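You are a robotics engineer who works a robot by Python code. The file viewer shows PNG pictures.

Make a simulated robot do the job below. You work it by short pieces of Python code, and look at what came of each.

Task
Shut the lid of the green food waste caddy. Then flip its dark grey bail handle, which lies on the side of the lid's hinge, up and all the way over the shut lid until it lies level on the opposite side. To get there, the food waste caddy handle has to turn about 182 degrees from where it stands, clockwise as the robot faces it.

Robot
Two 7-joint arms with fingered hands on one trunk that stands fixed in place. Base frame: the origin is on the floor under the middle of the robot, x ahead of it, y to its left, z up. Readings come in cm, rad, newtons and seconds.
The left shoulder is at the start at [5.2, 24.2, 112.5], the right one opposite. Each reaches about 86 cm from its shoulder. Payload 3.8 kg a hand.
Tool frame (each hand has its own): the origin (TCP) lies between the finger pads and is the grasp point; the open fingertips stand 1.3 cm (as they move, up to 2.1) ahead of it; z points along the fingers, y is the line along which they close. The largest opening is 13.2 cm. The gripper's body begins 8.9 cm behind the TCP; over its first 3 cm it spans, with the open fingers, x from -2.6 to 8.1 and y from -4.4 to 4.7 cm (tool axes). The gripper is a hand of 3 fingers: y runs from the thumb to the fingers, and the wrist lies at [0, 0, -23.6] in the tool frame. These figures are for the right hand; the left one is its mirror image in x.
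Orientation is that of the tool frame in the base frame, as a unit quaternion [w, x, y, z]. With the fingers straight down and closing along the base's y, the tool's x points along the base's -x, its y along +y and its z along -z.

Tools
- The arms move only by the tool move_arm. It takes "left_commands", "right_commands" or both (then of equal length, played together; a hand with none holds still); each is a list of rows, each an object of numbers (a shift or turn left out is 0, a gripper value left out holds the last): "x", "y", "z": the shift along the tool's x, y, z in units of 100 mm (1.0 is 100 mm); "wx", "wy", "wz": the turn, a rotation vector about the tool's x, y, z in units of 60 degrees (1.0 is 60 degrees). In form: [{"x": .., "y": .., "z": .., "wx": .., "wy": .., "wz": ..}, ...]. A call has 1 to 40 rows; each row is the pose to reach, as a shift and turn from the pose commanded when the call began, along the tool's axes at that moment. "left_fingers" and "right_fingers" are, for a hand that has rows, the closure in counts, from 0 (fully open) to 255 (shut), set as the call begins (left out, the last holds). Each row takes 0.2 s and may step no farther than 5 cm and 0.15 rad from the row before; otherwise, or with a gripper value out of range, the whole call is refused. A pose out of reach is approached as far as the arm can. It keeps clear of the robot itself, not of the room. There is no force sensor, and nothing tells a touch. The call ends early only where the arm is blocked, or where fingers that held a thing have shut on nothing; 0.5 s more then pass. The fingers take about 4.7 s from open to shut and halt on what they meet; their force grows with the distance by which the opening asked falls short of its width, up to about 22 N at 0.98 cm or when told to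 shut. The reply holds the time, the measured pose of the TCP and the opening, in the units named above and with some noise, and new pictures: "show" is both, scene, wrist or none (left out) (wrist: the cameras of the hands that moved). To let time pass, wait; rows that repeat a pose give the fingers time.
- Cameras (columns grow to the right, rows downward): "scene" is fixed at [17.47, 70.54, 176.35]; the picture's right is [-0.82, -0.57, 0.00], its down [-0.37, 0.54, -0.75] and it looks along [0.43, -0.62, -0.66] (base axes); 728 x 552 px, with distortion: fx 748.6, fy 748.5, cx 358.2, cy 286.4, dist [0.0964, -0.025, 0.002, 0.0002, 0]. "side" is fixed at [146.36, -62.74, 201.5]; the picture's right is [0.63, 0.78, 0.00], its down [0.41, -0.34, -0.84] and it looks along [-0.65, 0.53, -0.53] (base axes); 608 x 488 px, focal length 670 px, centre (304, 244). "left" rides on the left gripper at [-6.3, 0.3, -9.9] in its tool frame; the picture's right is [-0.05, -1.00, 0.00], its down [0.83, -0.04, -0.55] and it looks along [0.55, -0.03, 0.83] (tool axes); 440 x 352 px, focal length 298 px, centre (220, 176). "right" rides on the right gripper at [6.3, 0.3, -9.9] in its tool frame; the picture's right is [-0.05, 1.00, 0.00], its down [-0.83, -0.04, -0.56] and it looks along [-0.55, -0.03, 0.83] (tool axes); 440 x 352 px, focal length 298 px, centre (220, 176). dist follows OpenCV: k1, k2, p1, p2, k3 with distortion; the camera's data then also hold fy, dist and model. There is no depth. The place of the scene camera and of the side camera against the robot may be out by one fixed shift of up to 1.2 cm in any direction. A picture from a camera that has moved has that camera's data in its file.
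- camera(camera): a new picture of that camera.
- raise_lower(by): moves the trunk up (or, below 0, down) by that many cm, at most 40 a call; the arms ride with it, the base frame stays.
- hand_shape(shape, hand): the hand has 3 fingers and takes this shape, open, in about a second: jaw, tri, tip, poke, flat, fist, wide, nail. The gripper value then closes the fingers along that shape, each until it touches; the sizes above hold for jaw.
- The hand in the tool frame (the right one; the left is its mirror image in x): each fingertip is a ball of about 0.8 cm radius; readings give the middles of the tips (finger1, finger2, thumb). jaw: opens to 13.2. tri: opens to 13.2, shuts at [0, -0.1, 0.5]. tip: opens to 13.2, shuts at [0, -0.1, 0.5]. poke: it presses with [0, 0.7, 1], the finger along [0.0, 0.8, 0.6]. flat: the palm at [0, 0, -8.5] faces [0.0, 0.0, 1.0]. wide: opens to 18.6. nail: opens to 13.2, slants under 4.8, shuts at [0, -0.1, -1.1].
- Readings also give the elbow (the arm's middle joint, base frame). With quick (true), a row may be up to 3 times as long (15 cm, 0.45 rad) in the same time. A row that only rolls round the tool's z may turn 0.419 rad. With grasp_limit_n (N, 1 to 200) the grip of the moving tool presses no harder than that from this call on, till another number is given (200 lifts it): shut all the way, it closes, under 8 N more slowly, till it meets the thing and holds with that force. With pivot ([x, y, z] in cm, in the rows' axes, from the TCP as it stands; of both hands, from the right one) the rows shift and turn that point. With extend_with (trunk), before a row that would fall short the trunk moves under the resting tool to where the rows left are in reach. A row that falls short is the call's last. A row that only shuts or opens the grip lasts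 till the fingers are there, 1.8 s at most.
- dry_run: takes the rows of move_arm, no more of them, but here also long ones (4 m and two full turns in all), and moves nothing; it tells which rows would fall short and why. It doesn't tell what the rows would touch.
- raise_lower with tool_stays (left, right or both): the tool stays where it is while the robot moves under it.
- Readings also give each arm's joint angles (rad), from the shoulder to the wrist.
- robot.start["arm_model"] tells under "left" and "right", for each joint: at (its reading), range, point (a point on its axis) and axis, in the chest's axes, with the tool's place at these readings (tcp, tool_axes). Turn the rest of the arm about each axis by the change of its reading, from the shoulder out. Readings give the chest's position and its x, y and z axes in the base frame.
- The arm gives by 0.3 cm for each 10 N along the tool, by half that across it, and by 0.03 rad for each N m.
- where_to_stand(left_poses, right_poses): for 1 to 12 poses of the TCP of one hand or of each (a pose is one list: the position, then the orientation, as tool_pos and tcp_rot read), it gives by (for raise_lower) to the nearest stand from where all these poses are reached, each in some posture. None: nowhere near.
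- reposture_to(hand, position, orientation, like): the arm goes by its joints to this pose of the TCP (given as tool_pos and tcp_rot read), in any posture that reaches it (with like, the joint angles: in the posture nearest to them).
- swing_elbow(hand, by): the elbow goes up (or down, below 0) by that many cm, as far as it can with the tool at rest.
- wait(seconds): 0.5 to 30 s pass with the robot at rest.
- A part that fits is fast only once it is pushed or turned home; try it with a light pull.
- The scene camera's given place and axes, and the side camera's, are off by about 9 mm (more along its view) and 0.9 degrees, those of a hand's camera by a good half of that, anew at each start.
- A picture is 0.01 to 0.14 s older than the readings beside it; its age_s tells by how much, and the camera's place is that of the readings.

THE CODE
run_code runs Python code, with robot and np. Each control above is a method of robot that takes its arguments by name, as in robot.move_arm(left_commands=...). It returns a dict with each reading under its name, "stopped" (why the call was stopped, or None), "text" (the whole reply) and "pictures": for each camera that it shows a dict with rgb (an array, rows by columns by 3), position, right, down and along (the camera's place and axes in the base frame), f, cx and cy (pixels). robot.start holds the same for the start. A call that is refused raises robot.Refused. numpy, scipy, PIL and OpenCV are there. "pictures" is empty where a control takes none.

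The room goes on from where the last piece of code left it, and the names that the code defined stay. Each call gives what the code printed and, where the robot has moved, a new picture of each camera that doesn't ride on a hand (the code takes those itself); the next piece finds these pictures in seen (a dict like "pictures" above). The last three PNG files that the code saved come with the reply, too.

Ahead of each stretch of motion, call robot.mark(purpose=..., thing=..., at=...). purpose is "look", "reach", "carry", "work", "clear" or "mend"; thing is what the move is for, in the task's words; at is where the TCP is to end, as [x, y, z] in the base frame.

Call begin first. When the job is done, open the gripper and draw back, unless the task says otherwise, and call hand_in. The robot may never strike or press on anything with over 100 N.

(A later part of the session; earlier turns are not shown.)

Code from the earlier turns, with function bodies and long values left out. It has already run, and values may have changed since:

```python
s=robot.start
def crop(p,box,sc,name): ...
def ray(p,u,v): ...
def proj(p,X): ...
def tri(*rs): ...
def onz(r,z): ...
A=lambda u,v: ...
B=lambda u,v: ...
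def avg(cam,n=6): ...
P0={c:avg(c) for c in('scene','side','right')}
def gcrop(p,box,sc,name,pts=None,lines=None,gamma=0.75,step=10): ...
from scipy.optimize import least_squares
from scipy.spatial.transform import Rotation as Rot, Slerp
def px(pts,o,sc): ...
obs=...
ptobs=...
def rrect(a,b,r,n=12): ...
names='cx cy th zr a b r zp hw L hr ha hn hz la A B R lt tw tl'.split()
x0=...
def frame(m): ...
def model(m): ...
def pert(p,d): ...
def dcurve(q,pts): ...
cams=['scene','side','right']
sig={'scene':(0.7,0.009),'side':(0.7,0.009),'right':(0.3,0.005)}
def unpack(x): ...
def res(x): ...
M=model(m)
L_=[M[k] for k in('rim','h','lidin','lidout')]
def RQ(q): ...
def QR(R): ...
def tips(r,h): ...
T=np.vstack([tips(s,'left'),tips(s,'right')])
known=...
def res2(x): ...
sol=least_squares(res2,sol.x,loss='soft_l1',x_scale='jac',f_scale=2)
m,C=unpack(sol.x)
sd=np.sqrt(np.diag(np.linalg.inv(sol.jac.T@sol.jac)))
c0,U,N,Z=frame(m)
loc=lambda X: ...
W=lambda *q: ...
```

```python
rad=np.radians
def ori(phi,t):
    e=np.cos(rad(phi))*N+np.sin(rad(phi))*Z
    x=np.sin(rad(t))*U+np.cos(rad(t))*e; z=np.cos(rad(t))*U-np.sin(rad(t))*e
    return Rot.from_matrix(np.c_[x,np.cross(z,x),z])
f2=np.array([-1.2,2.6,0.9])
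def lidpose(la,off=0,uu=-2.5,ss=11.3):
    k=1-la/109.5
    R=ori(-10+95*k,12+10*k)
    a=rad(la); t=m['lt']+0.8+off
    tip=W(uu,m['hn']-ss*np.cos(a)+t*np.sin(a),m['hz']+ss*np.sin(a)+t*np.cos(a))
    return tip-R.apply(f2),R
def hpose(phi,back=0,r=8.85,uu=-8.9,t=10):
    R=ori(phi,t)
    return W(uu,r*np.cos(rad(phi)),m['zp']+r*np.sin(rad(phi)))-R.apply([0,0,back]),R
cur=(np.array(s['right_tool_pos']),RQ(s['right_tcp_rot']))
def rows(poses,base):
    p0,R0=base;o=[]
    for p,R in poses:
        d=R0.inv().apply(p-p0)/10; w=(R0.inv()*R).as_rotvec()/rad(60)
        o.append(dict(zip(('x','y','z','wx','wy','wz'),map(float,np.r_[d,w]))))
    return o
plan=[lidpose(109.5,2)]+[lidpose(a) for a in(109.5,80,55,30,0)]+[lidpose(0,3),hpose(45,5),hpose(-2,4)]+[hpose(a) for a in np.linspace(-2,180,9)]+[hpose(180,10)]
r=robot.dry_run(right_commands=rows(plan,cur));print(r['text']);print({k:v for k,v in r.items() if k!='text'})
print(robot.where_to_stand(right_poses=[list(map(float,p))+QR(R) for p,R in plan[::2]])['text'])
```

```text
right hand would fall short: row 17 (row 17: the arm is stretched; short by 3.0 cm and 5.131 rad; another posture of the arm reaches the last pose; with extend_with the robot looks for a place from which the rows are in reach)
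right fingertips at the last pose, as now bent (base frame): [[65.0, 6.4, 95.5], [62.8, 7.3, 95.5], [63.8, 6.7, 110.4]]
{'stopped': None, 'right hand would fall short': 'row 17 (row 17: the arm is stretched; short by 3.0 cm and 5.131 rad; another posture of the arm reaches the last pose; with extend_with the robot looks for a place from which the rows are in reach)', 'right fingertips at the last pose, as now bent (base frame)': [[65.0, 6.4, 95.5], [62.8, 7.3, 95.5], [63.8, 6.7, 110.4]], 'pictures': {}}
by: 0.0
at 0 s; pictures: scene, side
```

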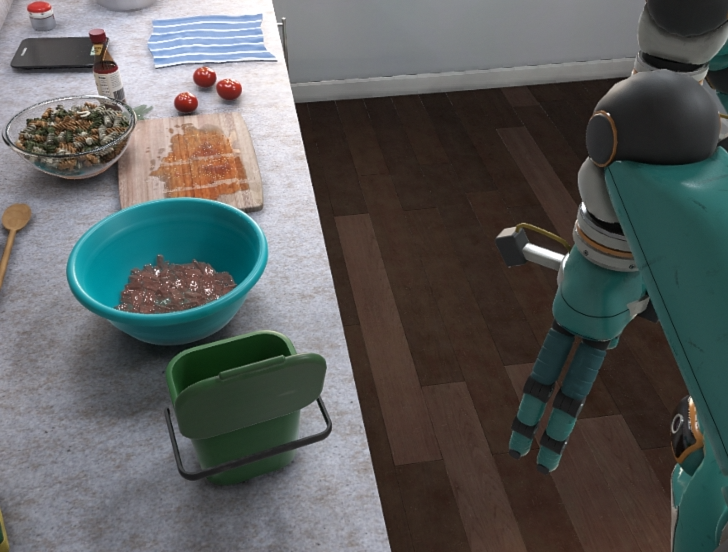

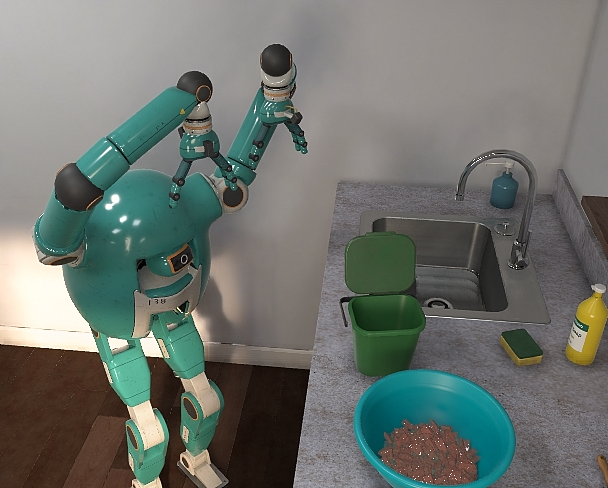

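```python
AM=s['arm_model']
def fk(q,h='right',st=s):
    a=AM[h];R=np.eye(3);t=np.zeros(3);pts=[]
    for i in range(7):
        p=np.array(a['point'][i]);pts.append(R@p+t)
        Ri=Rot.from_rotvec(np.array(a['axis'][i])*(q[i]-a['at'][i])).as_matrix()
        t=R@(p-Ri@p)+t;R=R@Ri
    Ch=np.array(st['chest axes']).T;cp=np.array(st['chest position'])
    return cp+Ch@(R@np.array(a['tcp'])+t),Rot.from_matrix(Ch@R@np.array(a['tool_axes']).T),cp+np.array(pts)@Ch.T
def ik(p,R,q0,h='right',st=s):
    lo,hi=np.array(AM[h]['range']).T
    def f(q):
        pp,RR,_=fk(q,h,st); return np.r_[pp-p,(RR*R.inv()).as_rotvec()*30,(q-q0)*0.2,(q-(lo+hi)/2)*0.03]
    so=least_squares(f,np.clip(q0,lo+1e-4,hi-1e-4),bounds=(lo,hi)); return so.x,np.linalg.norm(so.fun[:3]),np.linalg.norm(so.fun[3:6])/30
def interp(a,b,n): 
    sl=Slerp([0,1],Rot.concatenate([a[1],b[1]])); return [(a[0]+(b[0]-a[0])*t,sl(t)) for t in np.linspace(0,1,n+1)[1:]]
def track(plan,q,a,n=5,h='right',st=s):
    for i,b in enumerate(plan):
        for p,R in interp(a,b,n*3 if i==0 else n): q,e,er=ik(p,R,q,h,st)
        pts=fk(q,h,st)[2]; print(i+1,q,round(e,2),round(er,3),'elb',pts[3],'wr',pts[5]); a=b
track(plan,np.array(s['right_joint angles']),cur)
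print([round(np.degrees((cur[1].inv()*R).magnitude())) for p,R in plan])
```

```text
1 [ 1.77  0.1  -1.16  1.53 -0.16 -0.98  1.25] 0.0 0.0 elb [ 36.48 -12.62 108.02] wr [ 33.8   16.94 111.77]
2 [ 1.69  0.09 -1.06  1.53 -0.15 -0.93  1.12] 0.0 0.0 elb [ 36.24 -13.3  106.01] wr [ 35.38  15.9  112.44]
3 [ 1.62  0.04 -0.79  1.49  0.04 -0.96  1.15] 0.0 0.0 elb [ 35.37 -12.52 104.07] wr [ 38.54  14.22 117.1 ]
4 [ 1.58 -0.02 -0.57  1.42  0.19 -1.    1.19] 0.0 0.0 elb [ 34.64 -11.67 103.03] wr [ 42.46  12.02 119.54]
5 [ 1.56 -0.06 -0.38  1.32  0.35 -1.03  1.24] 0.0 0.0 elb [ 34.13 -10.99 102.5 ] wr [ 46.98   9.48 120.13]
6 [ 1.54 -0.1  -0.18  1.17  0.54 -1.06  1.32] 0.0 0.0 elb [ 33.72 -10.48 102.11] wr [ 52.29   6.55 118.23]
7 [ 1.61 -0.1  -0.14  1.15  0.54 -1.1   1.33] 0.0 0.0 elb [ 34.23  -9.97 104.03] wr [ 52.29   6.55 121.23]
8 [ 1.14  0.03 -0.53  1.94  0.22 -1.06  1.1 ] 0.0 0.0 elb [ 29.19 -17.47  91.27] wr [ 36.53   2.17 112.6 ]
9 [ 1.07  0.15 -0.85  1.87 -0.21 -0.78  0.75] 0.0 0.0 elb [ 28.01 -21.19  89.36] wr [ 33.84   5.12 102.35]
10 [ 1.11  0.06 -0.8   1.7  -0.2  -0.7   0.71] 0.0 0.0 elb [ 28.3  -18.02  90.22] wr [ 36.58   8.03 102.37]
11 [ 1.12 -0.04 -0.64  1.73  0.01 -0.84  0.79] 0.0 0.0 elb [ 27.69 -15.19  90.54] wr [ 37.27   7.57 107.41]
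12 [ 1.16 -0.13 -0.45  1.72  0.19 -0.96  0.91] 0.0 0.0 elb [ 27.58 -12.54  91.63] wr [ 39.55   6.08 111.74]
13 [ 1.21 -0.2  -0.24  1.67  0.34 -1.06  1.06] 0.0 0.0 elb [ 28.03 -10.65  93.21] wr [ 43.04   3.79 114.68]
14 [ 1.27 -0.23 -0.05  1.57  0.48 -1.12  1.23] 0.0 0.0 elb [28.85 -9.75 94.78] wr [ 47.22   1.05 115.78]
15 [ 1.32 -0.23  0.12  1.46  0.62 -1.15  1.41] 0.0 0.0 elb [29.66 -9.61 95.92] wr [ 51.42  -1.7  114.85]
16 [ 1.34 -0.23  0.27  1.33  0.74 -1.15  1.59] 0.0 0.0 elb [30.15 -9.8  96.43] wr [ 55.    -4.05 112.06]
17 [ 1.34 -0.24  0.39  1.2   0.85 -1.14  1.76] 0.0 0.0 elb [30.14 -9.94 96.3 ] wr [ 57.4   -5.62 107.83]
18 [ 1.32 -0.27  0.49  1.11  0.94 -1.12  1.94] 0.0 0.0 elb [29.44 -9.71 95.55] wr [ 58.24  -6.17 102.82]
19 [ 1.13 -0.22  0.47  1.47  0.98 -1.34  2.08] 0.0 0.0 elb [ 26.96 -12.71  90.95] wr [ 54.29 -15.36 102.82]
[97, 97, 103, 110, 119, 131, 131, 113, 97, 97, 103, 112, 124, 137, 151, 166, 179, 164, 164]
at 0 s; pictures: none, as the robot has not moved
```

```python
def ease(n,a=0.25):
    t=np.linspace(0,1,400); v=np.minimum(1,np.minimum(t,1-t)/a+0.12); c=np.r_[0,np.cumsum((v[1:]+v[:-1])/2)]; return np.interp(np.linspace(0,1,n+1)[1:],t,c/c[-1])
def bez(ps,t):
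    ps=[np.array(p,float) for p in ps]
    while len(ps)>1: ps=[a+(b-a)*t for a,b in zip(ps[:-1],ps[1:])]
    return ps[0]
def curve(a,b,ctrl,n,rk=1.0):
    sl=Slerp([0,1],Rot.concatenate([a[1],b[1]])); return [(bez([a[0]]+ctrl+[b[0]],t),sl(min(1,t*rk))) for t in ease(n)]
hs=np.array([[1.2,2.6,1,.8],[-1.2,2.6,1,.8],[0,-2.6,1,.8],[1.2,7.4,.5,.8],[-1.2,7.4,.5,.8],[0,-7.5,.4,.8],[0,4.5,-4,2.3],[0,-4.5,-4,1.3],[0,0,-12,4.7],[6.5,0,-10.5,2.2],[0,0,-18,4],[0,0,-23.6,5]])
ls=hs.copy();ls[:,0]*=-1; LP=np.array(s['left_tool_pos'])+RQ(s['left_tcp_rot']).apply(ls[:,:3])
def lidd(X,la=109.5):
    q=loc(X);a=rad(la);dn,dz=q[:,1]-m['hn'],q[:,2]-m['hz']
    ss=-dn*np.cos(a)+dz*np.sin(a);t=dn*np.sin(a)+dz*np.cos(a)
    d=np.c_[np.abs(q[:,0])-m['A'],np.abs(ss-7.2)-7.2,np.abs(t-.63)-.63]; return np.linalg.norm(np.maximum(d,0),axis=1)
goal=lidpose(109.5,1.8);print(loc(goal[0]),goal[0])
path=curve(cur,goal,[W(-32,11,121),W(-16,17,113)],17)
prev=cur
for p,R in path:
    X=p+R.apply(hs[:,:3]); d=np.linalg.norm(X[:,None]-LP[None],axis=2)-hs[:,3:]-ls[:,3][None]
    print(loc(p),round(d.min(),1),round((lidd(X)-hs[:,3]).min(),1),round(np.linalg.norm(p-prev[0]),1),round((prev[1].inv()*R).magnitude(),2));prev=(p,R)
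print(robot.dry_run(right_commands=rows(path,cur))['text'])
```

```text
[ -3.13  15.12 112.69] [ 50.69  33.51 112.69]
[-39.41  15.23 129.57] 8.8 26.1 0.7 0.03
[-38.54  14.84 128.64] 8.9 24.9 1.3 0.06
[-37.14  14.39 127.27] 9.0 23.2 2.0 0.09
[-35.12  13.99 125.51] 9.5 21.0 2.7 0.12
[-32.78  13.79 123.69] 10.3 18.5 3.0 0.12
[-30.26  13.79 121.95] 10.4 16.1 3.1 0.12
[-27.59  13.93 120.32] 9.0 13.6 3.1 0.12
[-24.8   14.17 118.8 ] 8.2 11.2 3.2 0.12
[-21.92  14.48 117.42] 8.2 8.9 3.2 0.12
[-18.97  14.81 116.18] 9.1 6.6 3.2 0.12
[-15.98  15.11 115.1 ] 9.8 4.7 3.2 0.12
[-12.97  15.35 114.2 ] 9.4 3.1 3.1 0.12
[ -9.98  15.48 113.5 ] 9.9 2.1 3.1 0.12
[ -7.21  15.47 113.03] 11.3 2.1 2.8 0.12
[ -5.16  15.35 112.8 ] 12.7 2.0 2.1 0.09
[ -3.8   15.21 112.71] 13.8 1.8 1.4 0.06
[ -3.13  15.12 112.69] 14.4 1.7 0.7 0.03
every row is in reach
right fingertips at the last pose, as now bent (base frame): [[49.1, 35.4, 119.9], [50.8, 33.8, 120.3], [52.1, 33.1, 105.4]]
at 0 s; pictures: scene, side
```

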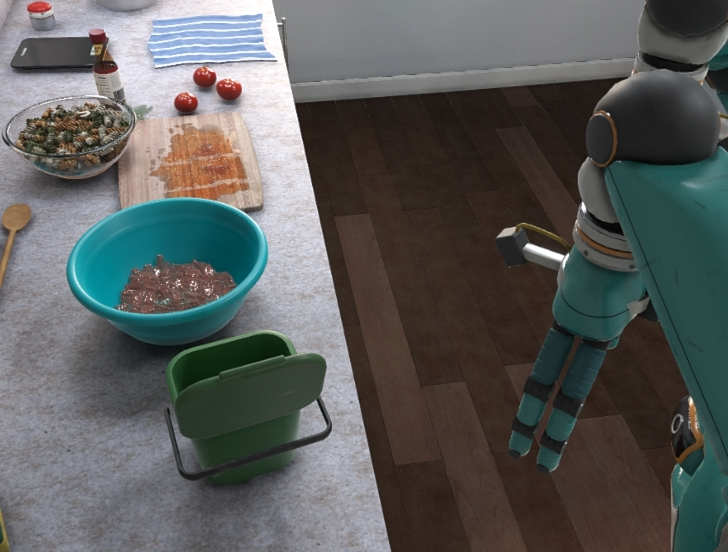

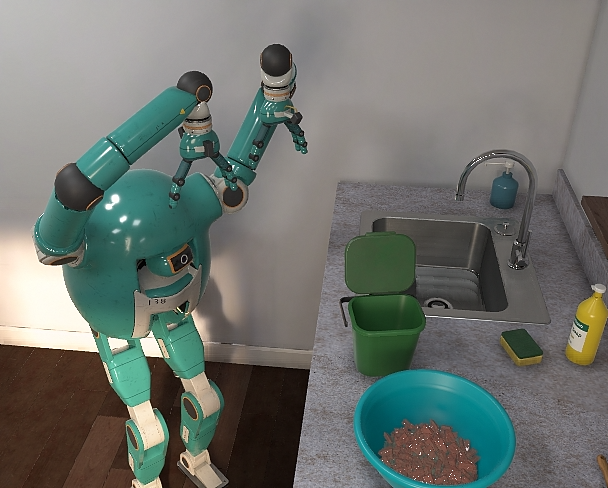

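```python
def go(path,fingers=None,**kw):
    global cur,last
    a=dict(right_commands=rows(path,cur),show='wrist',**kw)
    if fingers is not None: a['right_fingers']=fingers
    last=robot.move_arm(**a); cur=path[-1]
    print('stopped',last['stopped'],'t',last['time_s'])
    print('tcp',loc(last['right_tool_pos']),'err',np.array(last['right_tool_pos'])-cur[0],np.degrees((cur[1].inv()*RQ(last['right_tcp_rot'])).as_rotvec()))
    for k in('right_finger_gap','right_fingertips','right_joint angles','right_elbow','chest position'): print(k,last[k])
    return last
robot.mark(purpose='reach',thing='lid of the green food waste caddy',at=[float(v) for v in goal[0]])
r=go(path,185)
P1=avg('right',4)
M=model(m); L_=[M[k] for k in('rim','h','lidin','lidout')]
gcrop(P1,(0,0,440,352),2,'a.png',lines=L_,step=20)
```

```text
stopped None t 3.9
tcp [ -3.19  15.19 112.72] err [-0.09 -0.01  0.03] [-0.19 -0.29  0.27]
right_finger_gap 3.58
right_fingertips [[1.15, 2.62, 0.5], [-1.19, 2.6, 0.46], [-0.02, -2.66, 0.42]]
right_joint angles [1.955, 0.162, -1.363, 1.539, -0.098, -1.007, 1.518]
right_elbow [37.33, -12.68, 113.84]
chest position [2.1, -0.08, 113.3]
at 4 s; pictures: scene, side, a.png
```

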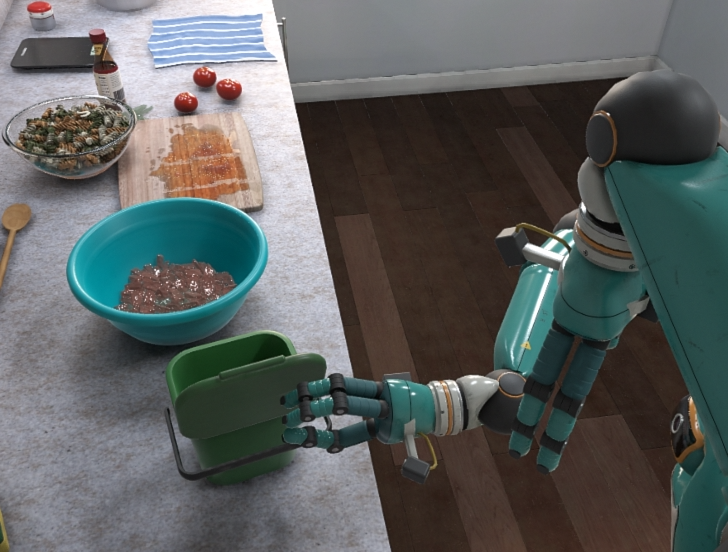

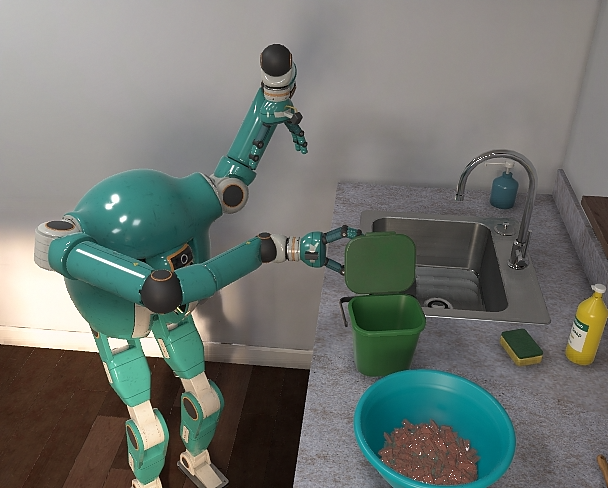

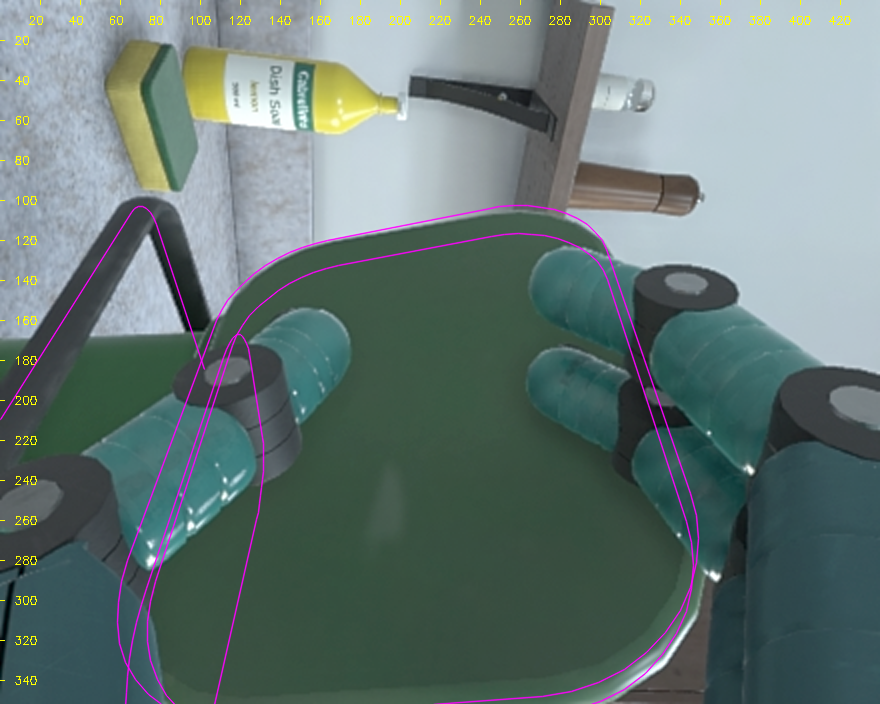

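```python
f2=np.array([-1.2,2.6,0.5])
robot.mark(purpose='work',thing='lid of the green food waste caddy',at=[float(v) for v in lidpose(0)[0]])
path=[lidpose(109.5,1.2),lidpose(109.5,0.5)]+[lidpose(a) for a in(108,104,99,93,87,81,75)]
r=go(path)
P2=avg('right',2)
mm=dict(m,la=rad(75));M=model(mm); L_=[M[k] for k in('rim','h','lidin','lidout')]
gcrop(P2,(0,0,440,352),2,'a.png',lines=L_,step=20)
def fixed(c,n=4):
    p=dict(C[c]);p['rgb']=avg(c,n)['rgb'];return p
gcrop(fixed('scene'),(140,290,400,495),4,'b.png',lines=L_)
```

```text
stopped None t 6.2
tcp [ -2.69   8.04 115.62] err [-0.06  0.02  0.05] [ 0.01 -0.02 -0.06]
right_finger_gap 3.58
right_fingertips [[1.15, 2.62, 0.5], [-1.19, 2.6, 0.46], [-0.02, -2.66, 0.42]]
right_joint angles [1.899, 0.23, -1.134, 1.468, 0.171, -0.909, 1.648]
right_elbow [37.97, -15.34, 113.39]
chest position [2.02, 0.05, 113.16]
at 6 s; pictures: scene, side, a.png, b.png
```

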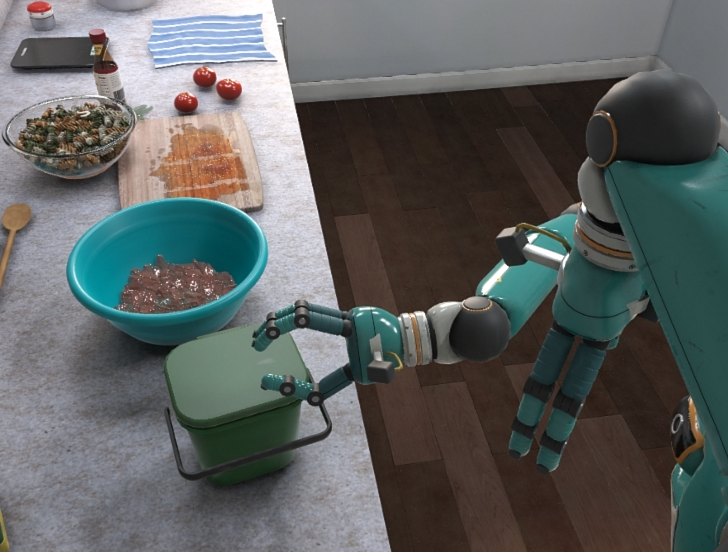

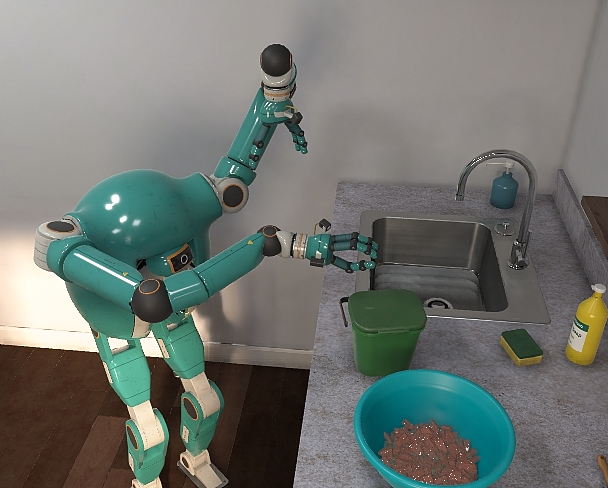

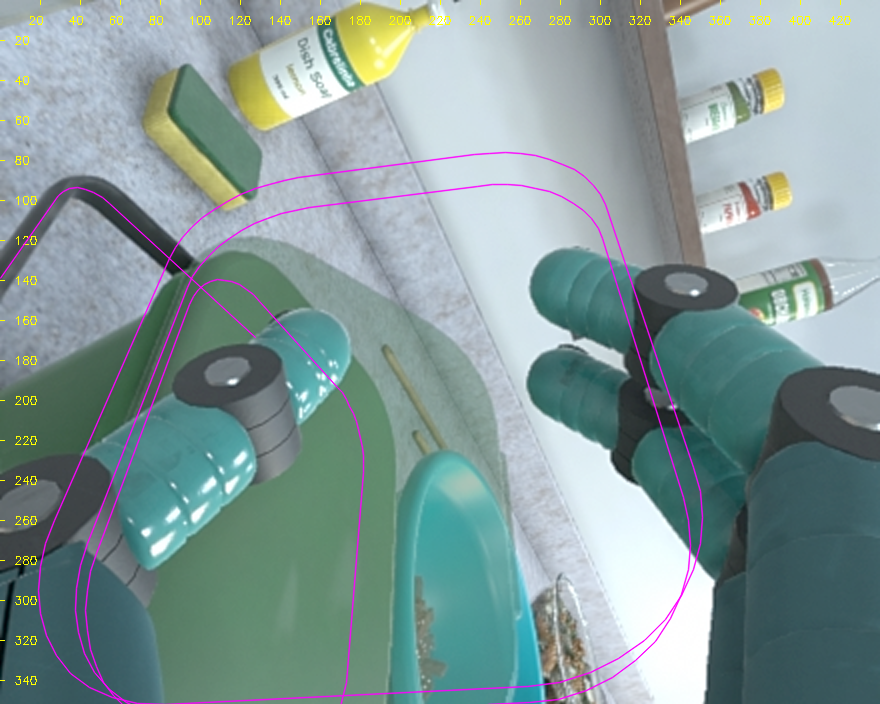

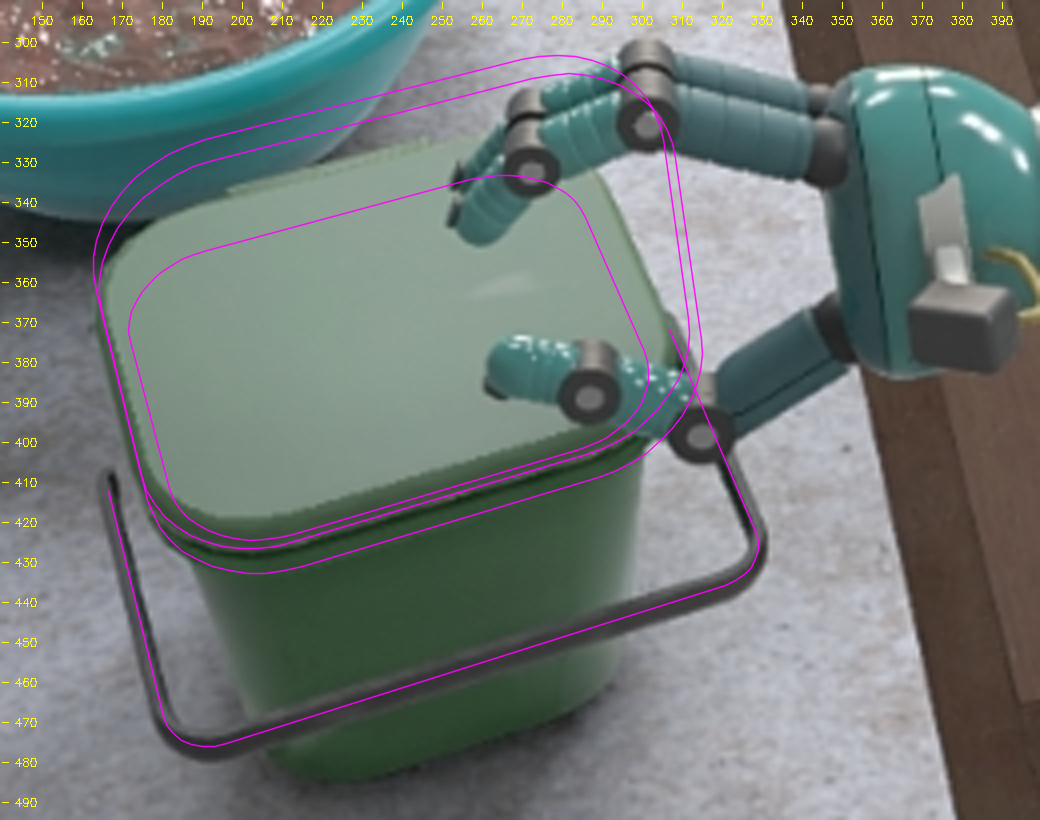

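```python
P2=avg('right',4);S2=fixed('scene',6);D2=fixed('side',8)
mm=dict(m,la=0,hz=m['zr']);M=model(mm); L_=[M[k] for k in('h','lidout')]
gcrop(P2,(0,0,440,352),3,'a.png',lines=L_,step=20)
gcrop(D2,(330,275,440,385),9,'b.png')
gcrop(D2,(330,275,440,385),9,'c.png',lines=L_)
```

```text
at 6 s; pictures: a.png, b.png, c.png
```

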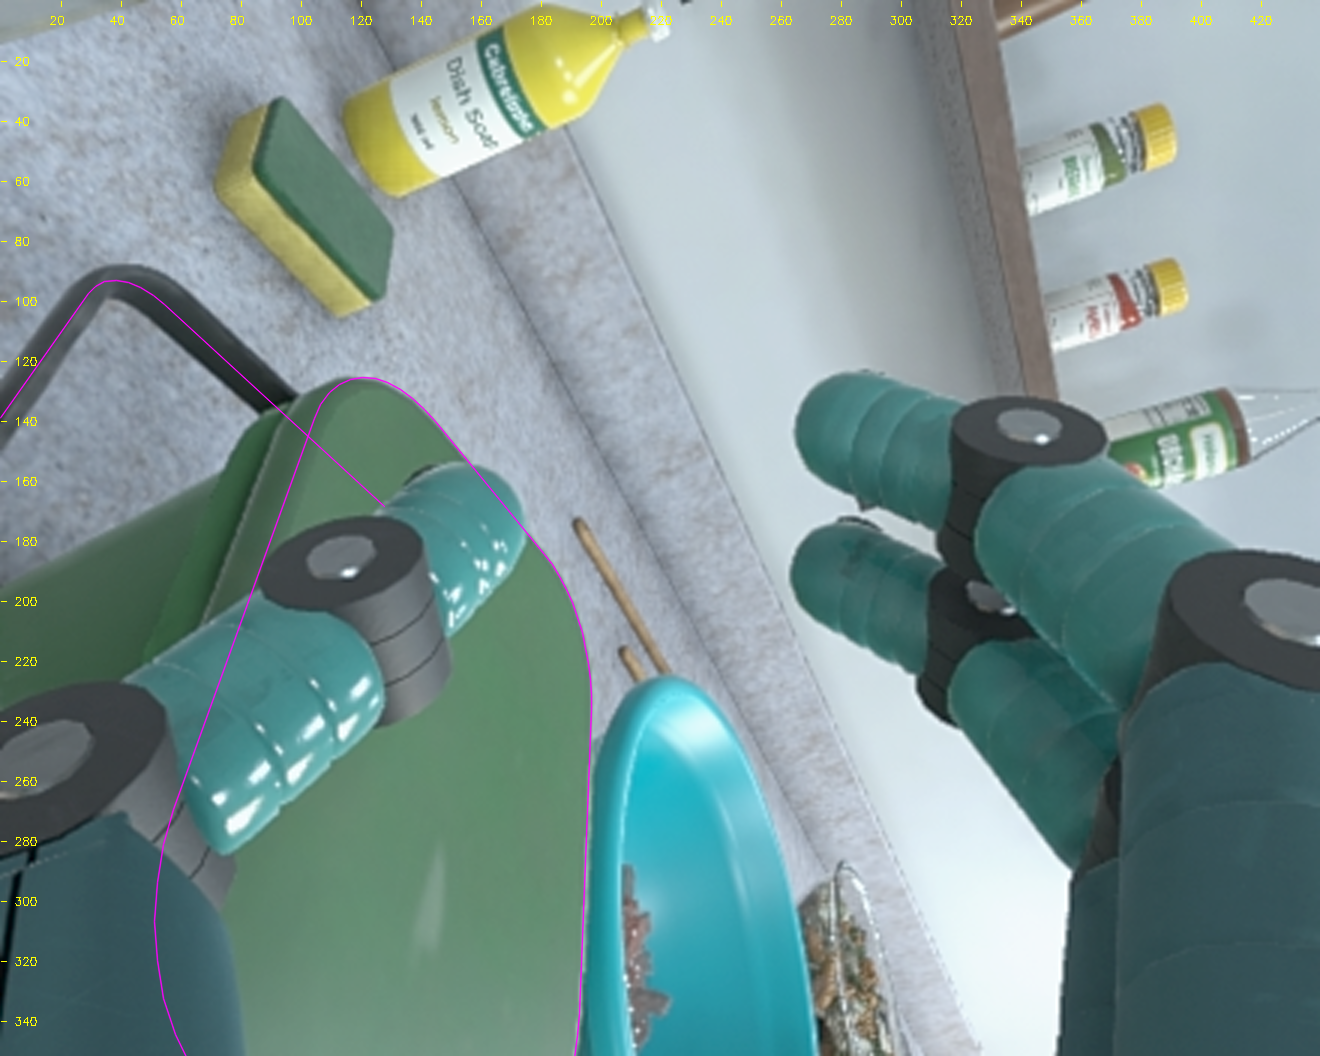

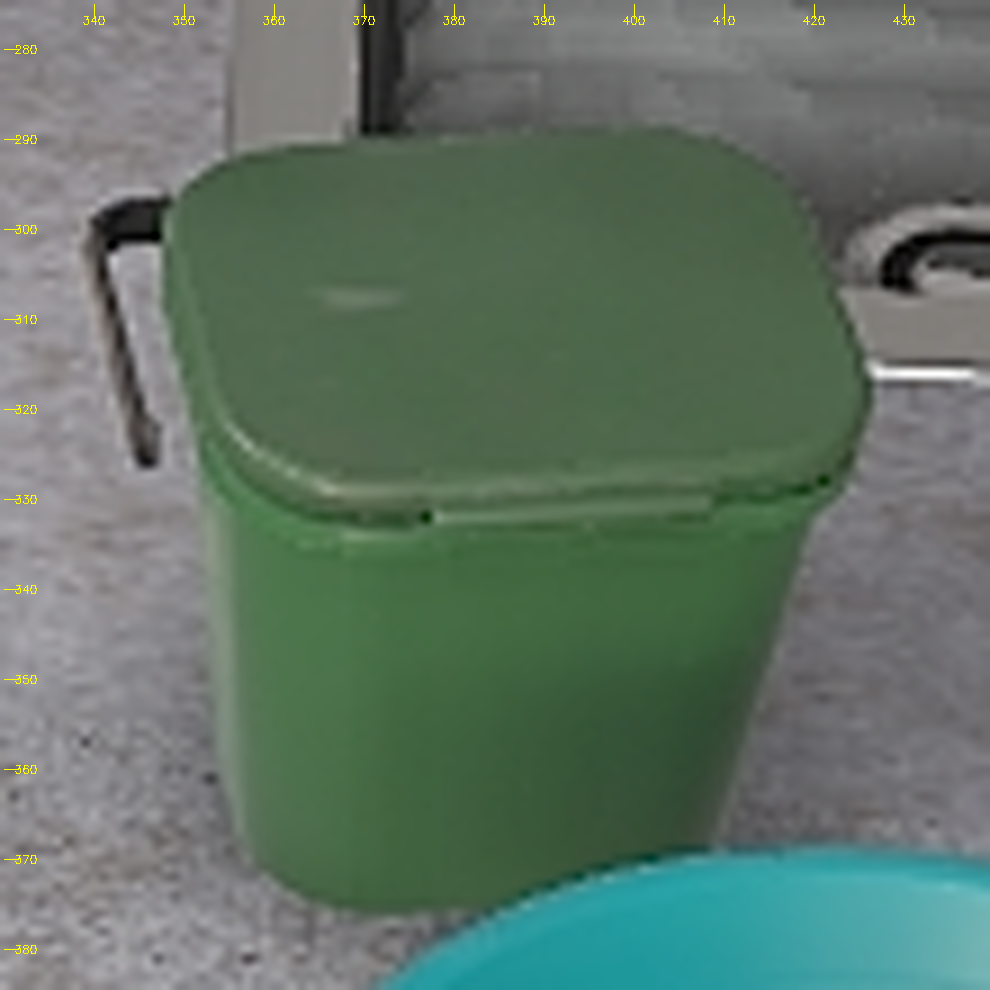

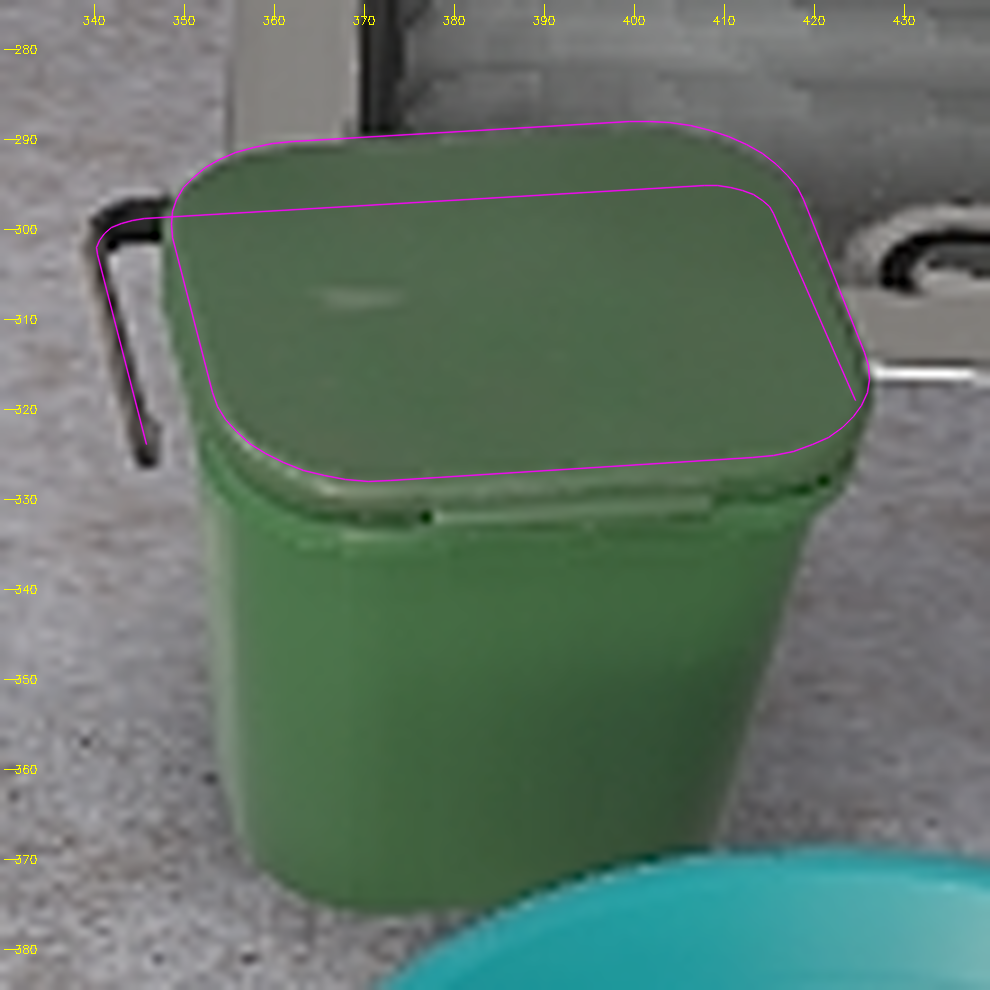

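```python
goal=hpose(-3,3.8);print(loc(goal[0]))
path=curve(cur,goal,[W(-11,9,114),W(-14.5,9.6,107)],10)
hc=model(m)['h'];hd=np.vstack([np.linspace(a,b,12) for a,b in zip(hc[:-1],hc[1:])])
fs=np.array([[1.2,2.6,.5,.9],[-1.2,2.6,.5,.9],[0,-2.6,.5,.9],[0,-3.6,-2,1],[0,-5,-4.5,1.1]])
dm=[round(float((np.linalg.norm((p+R.apply(fs[:,:3]))[:,None]-hd[None],axis=2)-fs[:,3:]).min()-.5),1) for p,R in path];print(dm)
assert min(dm)>1.2
robot.mark(purpose='reach',thing='dark grey bail handle of the food waste caddy',at=[float(v) for v in hpose(-3)[0]])
r=go(path)
P3=avg('right',6);S3=fixed('scene',6);D3=fixed('side',8);r3=r
gcrop(P3,(0,0,440,352),3,'a.png',lines=L_,step=20)
gcrop(S3,(270,340,420,470),7,'b.png',pts=tips(r,'right'))
gcrop(D3,(280,270,380,350),10,'c.png',pts=tips(r,'right'))
```

```text
[-12.64   9.5  102.32]
[7.2, 6.6, 6.1, 5.4, 4.2, 3.0, 2.3, 2.2, 2.4, 2.6]
stopped None t 8.8
tcp [-12.56   9.68 102.4 ] err [-0.11  0.17  0.08] [0.03 0.25 0.18]
right_finger_gap 3.58
right_fingertips [[1.15, 2.62, 0.5], [-1.19, 2.6, 0.46], [-0.02, -2.66, 0.42]]
right_joint angles [1.632, 0.428, -1.417, 1.876, -0.353, -0.984, 1.634]
right_elbow [37.71, -24.16, 105.52]
chest position [2.03, 0.04, 113.14]
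at 9 s; pictures: scene, side, a.png, b.png, c.png
```

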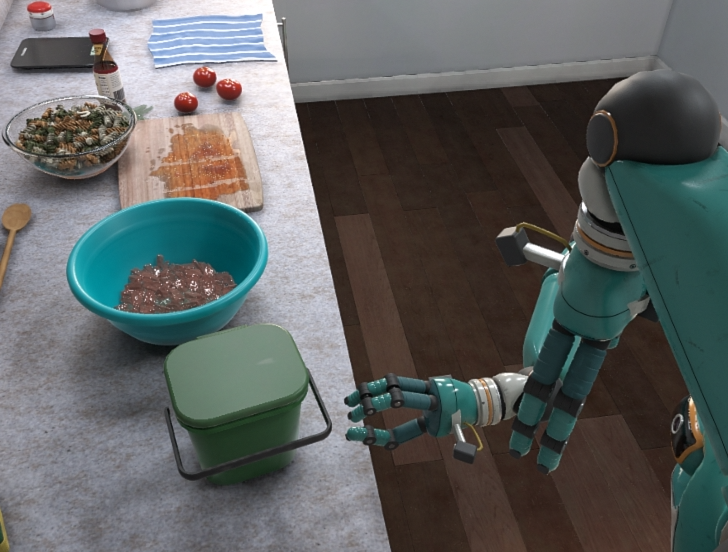

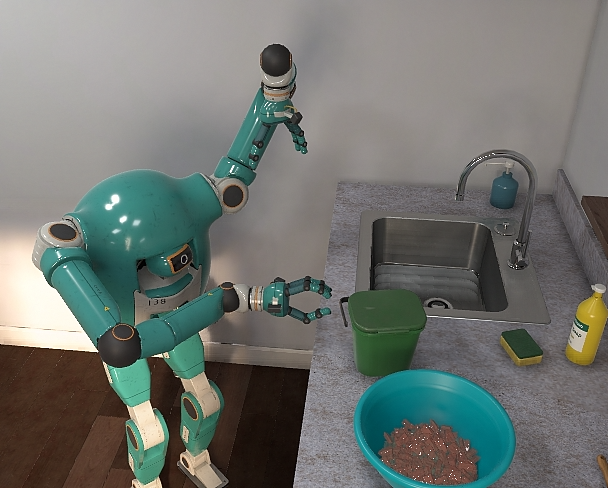

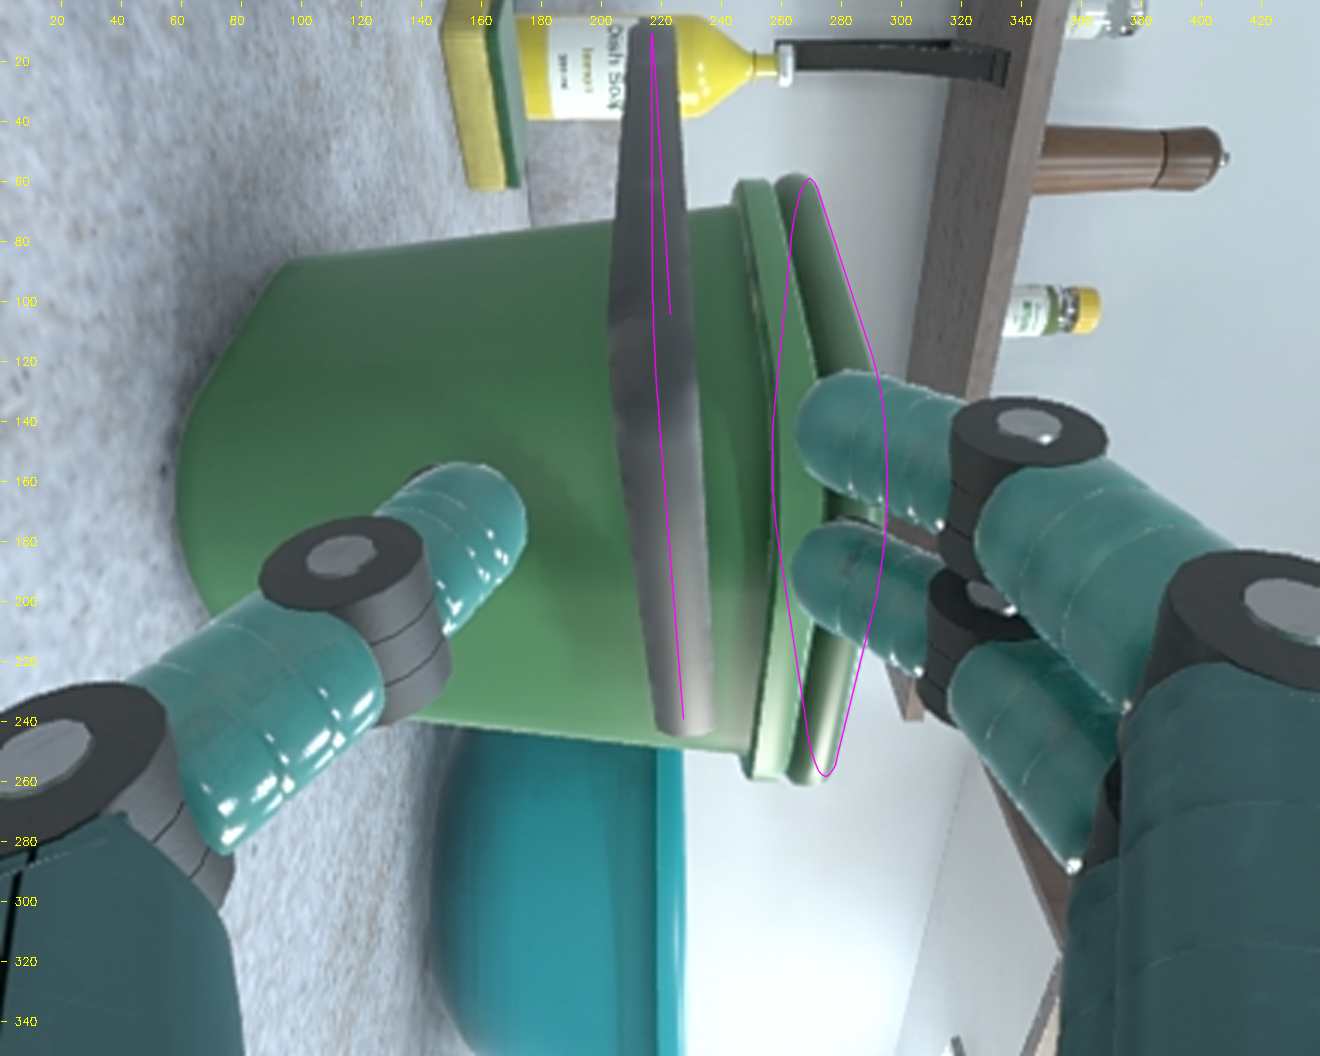

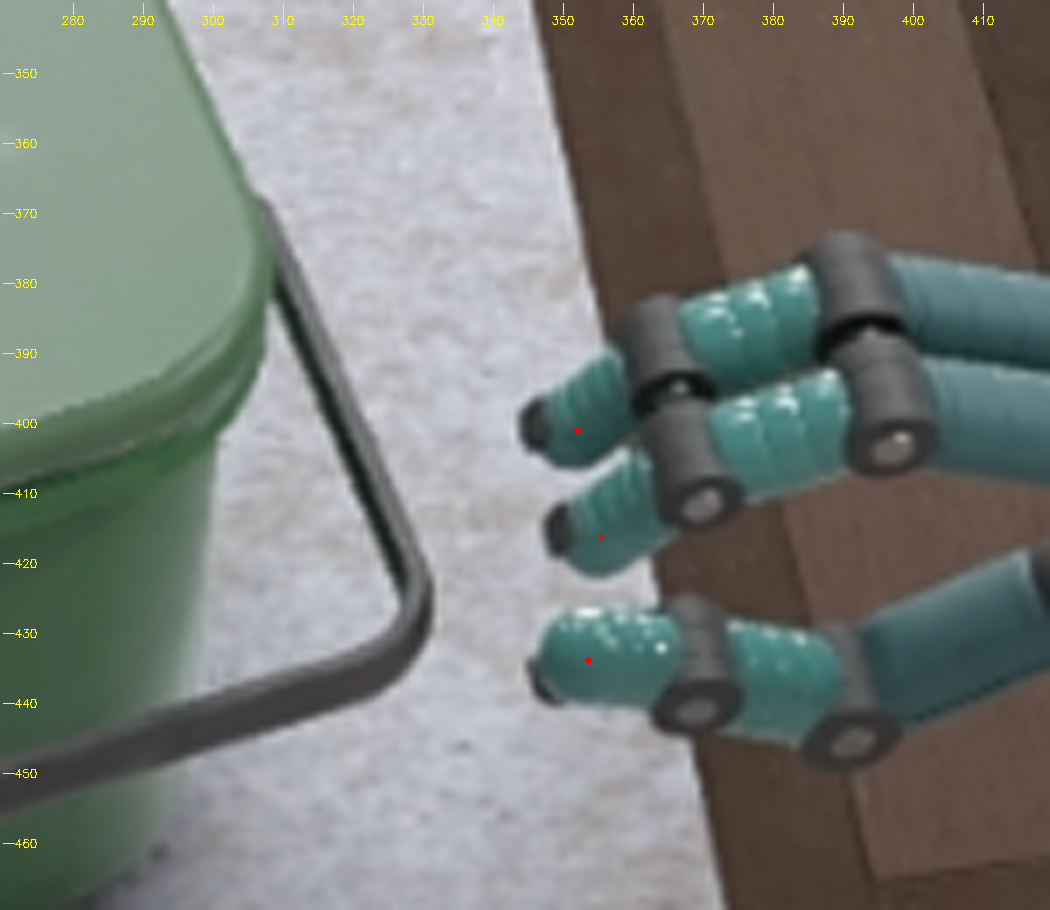

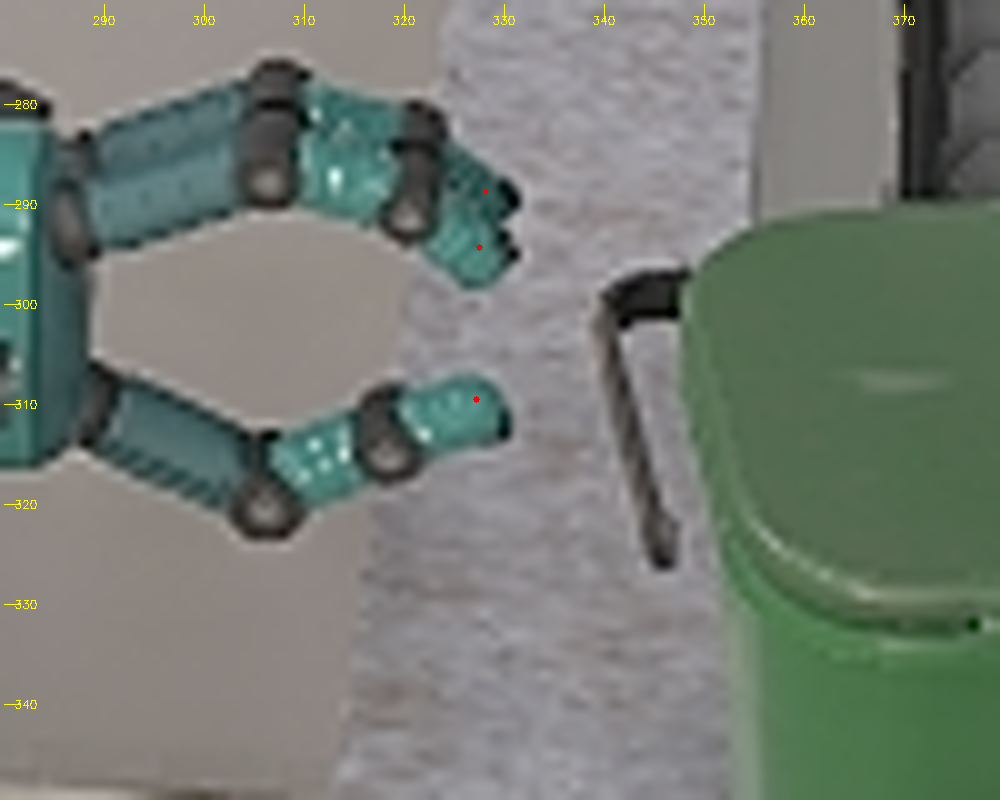

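```python
def hpert(p,d):
    Bm=np.array([p['right'],p['down'],p['along']]).T; return pert(p,np.r_[Bm@d[:3],Bm@d[3:]])
obs2={('P3','h'):px([(652,150),(652,300),(657,420),(668,550),(680,680)],(0,0),3),
('P1','h'):px([(20,390),(80,295),(125,225),(152,210),(175,235),(195,310)],(0,0),2),
('P2','h'):px([(5,415),(50,345),(85,295),(125,280),(170,298),(230,355),(275,395)],(0,0),3),
('scene','h'):px([(290,270),(350,425),(405,565),(412,625),(380,672),(300,702),(100,755)],(270,340),7)}
T3=tips(r3,'right')
known2={'scene':[(T3[1],px((575,425),(270,340),7),.7),(T3[0],px((599,532),(270,340),7),.7),(T3[2],px((583,653),(270,340),7),.7)],
'side':[(T3[1],px((475,250),(280,270),10),.5),(T3[2],px((470,410),(280,270),10),.5)],
'P3':[(T3[2],px((463,527),(0,0),3),1.5),(T3[0],px((858,432),(0,0),3),1.5),(T3[1],px((846,577),(0,0),3),1.5)]}
def unpack(x):
    n=len(names);Cc={c:pert(P0[c],x[n+6*i:n+6*i+6]) for i,c in enumerate(cams[:2])}
    for k,p in(('right',P0['right']),('P1',P1),('P2',P2),('P3',P3)): Cc[k]=hpert(p,x[n+12:n+18])
    return dict(zip(names,x)),Cc
def res3(x):
    m,Cc=unpack(x);M=model(m); r=list(res2(x))
    for (c,k),p in obs2.items(): r+=list(dcurve(proj(Cc[c],M[k]),p)/(0.6 if c=='scene' else 1.5))
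    for c,l in known2.items():
        for X,p,sg in l: r+=list((proj(Cc[c],X)[0]-p)/sg)
    r+=list((proj(Cc['P3'],M['hend-'])[0]-px((685,727),(0,0),3))/[1,3])
    r.append((proj(Cc['P3'],M['h'])[:,1].min()-(25/3+2.8))/1.5)
    return np.array(r)
xs=sol.x.copy();xs[-6:]=0
sol3=least_squares(res3,xs,loss='soft_l1',x_scale='jac',f_scale=2)
m3,C3=unpack(sol3.x); sd=np.sqrt(np.diag(np.linalg.inv(sol3.jac.T@sol3.jac)))
for k,e in zip(names,sd): print(k,round(m[k],3),'->',round(m3[k],3),round(e,3))
print(sol3.x[len(names):].reshape(3,6)*[1,1,1,57,57,57],np.sqrt(np.mean(sol3.fun**2)),loc([m3['cx'],m3['cy'],0]))
m,C=m3,C3;c0,U,N,Z=frame(m);hcal=sol3.x[-6:]
for base_end in (120,170):
    print(robot.dry_run(right_commands=rows([hpose(a) for a in np.linspace(-3,base_end,28)],cur))['text'])
```

```text
cx 65.047 -> 64.988 0.082
cy 27.838 -> 28.068 0.066
th 0.99 -> 0.992 0.004
zr 105.727 -> 105.778 0.072
a 7.44 -> 7.458 0.037
b 6.202 -> 6.201 0.06
r 3.048 -> 3.076 0.148
zp 102.82 -> 102.938 0.063
hw 9.167 -> 9.242 0.037
L 10.065 -> 10.126 0.081
hr 1.523 -> 1.646 0.119
ha -0.06 -> -0.069 0.007
hn 6.816 -> 6.827 0.079
hz 106.125 -> 106.173 0.09
la 1.91 -> 1.904 0.005
A 8.173 -> 8.197 0.047
B 6.836 -> 6.846 0.056
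R 3.717 -> 3.722 0.152
lt 1.265 -> 1.268 0.041
tw 3.367 -> 3.382 0.083
tl 0.771 -> 0.76 0.156
[[-1.77  0.65  0.96  0.11  0.44  0.9 ]
 [-0.57  0.74 -0.27 -0.08 -0.67  0.26]
 [ 0.2  -0.4  -0.08 -0.25 -0.55 -0.31]] 0.8906032483371031 [0.16 0.18 0.  ]
every row is in reach
right fingertips at the last pose, as now bent (base frame): [[66.6, 17.3, 110.4], [65.4, 17.6, 108.3], [62.1, 19.9, 112.0]]
every row is in reach
right fingertips at the last pose, as now bent (base frame): [[69.1, 15.6, 102.2], [66.9, 16.6, 101.8], [67.2, 16.5, 107.2]]
at 9 s; pictures: scene, side
```

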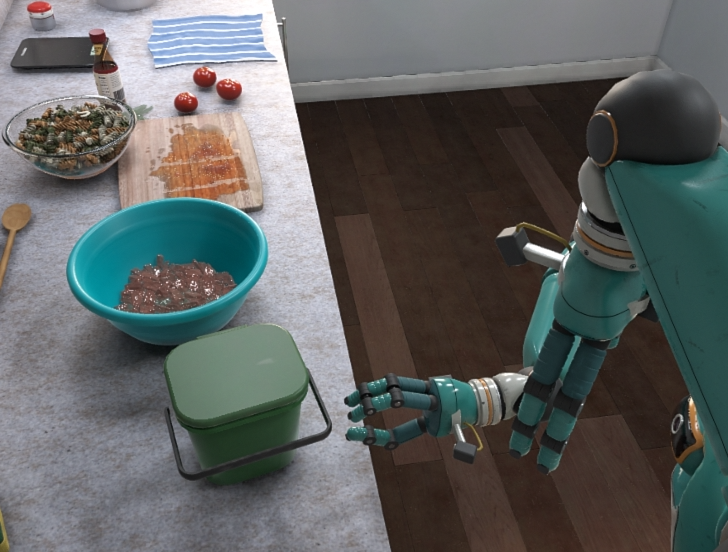

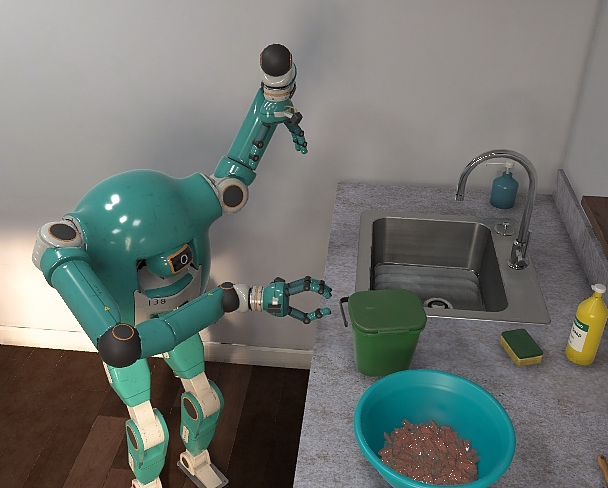

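```python
H=lambda phi,back=0: hpose(phi,back,r=8.6,uu=-9.3)
goal=H(-4)
robot.mark(purpose='reach',thing='dark grey bail handle of the food waste caddy',at=[float(v) for v in goal[0]])
r=go(curve(cur,goal,[],4))
r=go([goal],230,grasp_limit_n=4)
def look(ha,box=(150,280,420,495)):
    global Pk,Sk,Dk
    M=model(dict(m,la=0,hz=m['zr'],ha=rad(ha))); L_=[M[k] for k in('h','lidout')]
    Pk=hpert(avg('right',3),hcal);Sk=fixed('scene',4);Dk=fixed('side',6)
    gcrop(Pk,(0,0,440,352),2,'a.png',lines=L_,step=20)
    gcrop(Sk,box,4,'b.png',lines=L_)
    gcrop(Dk,(290,255,445,385),7,'c.png',lines=L_)
look(-4)
print(robot.dry_run(right_commands=rows([H(a) for a in np.linspace(-3,175,28)],cur))['text'])
```

```text
stopped None t 10.1
tcp [ -9.33   8.74 102.34] err [-0.15  0.07  0.  ] [ 0.    0.08 -0.23]
right_finger_gap 3.58
right_fingertips [[1.15, 2.62, 0.5], [-1.19, 2.6, 0.46], [-0.02, -2.66, 0.42]]
right_joint angles [1.667, 0.367, -1.417, 1.724, -0.354, -0.908, 1.651]
right_elbow [37.9, -21.7, 106.04]
chest position [2.05, 0.05, 113.12]
stopped None t 11.7
tcp [ -9.34   8.7  102.34] err [-0.12  0.04  0.  ] [ 0.    0.08 -0.23]
right_finger_gap 1.49
right_fingertips [[1.15, 1.36, 0.48], [-1.26, 1.39, 0.34], [-0.01, -1.42, 0.29]]
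right_joint angles [1.667, 0.367, -1.417, 1.724, -0.354, -0.908, 1.651]
right_elbow [37.9, -21.7, 106.04]
chest position [2.04, 0.05, 113.13]
every row is in reach
right fingertips at the last pose, as now bent (base frame): [[68.5, 15.6, 102.5], [66.3, 16.4, 102.3], [67.1, 16.0, 105.2]]
at 12 s; pictures: scene, side, a.png, b.png, c.png
```

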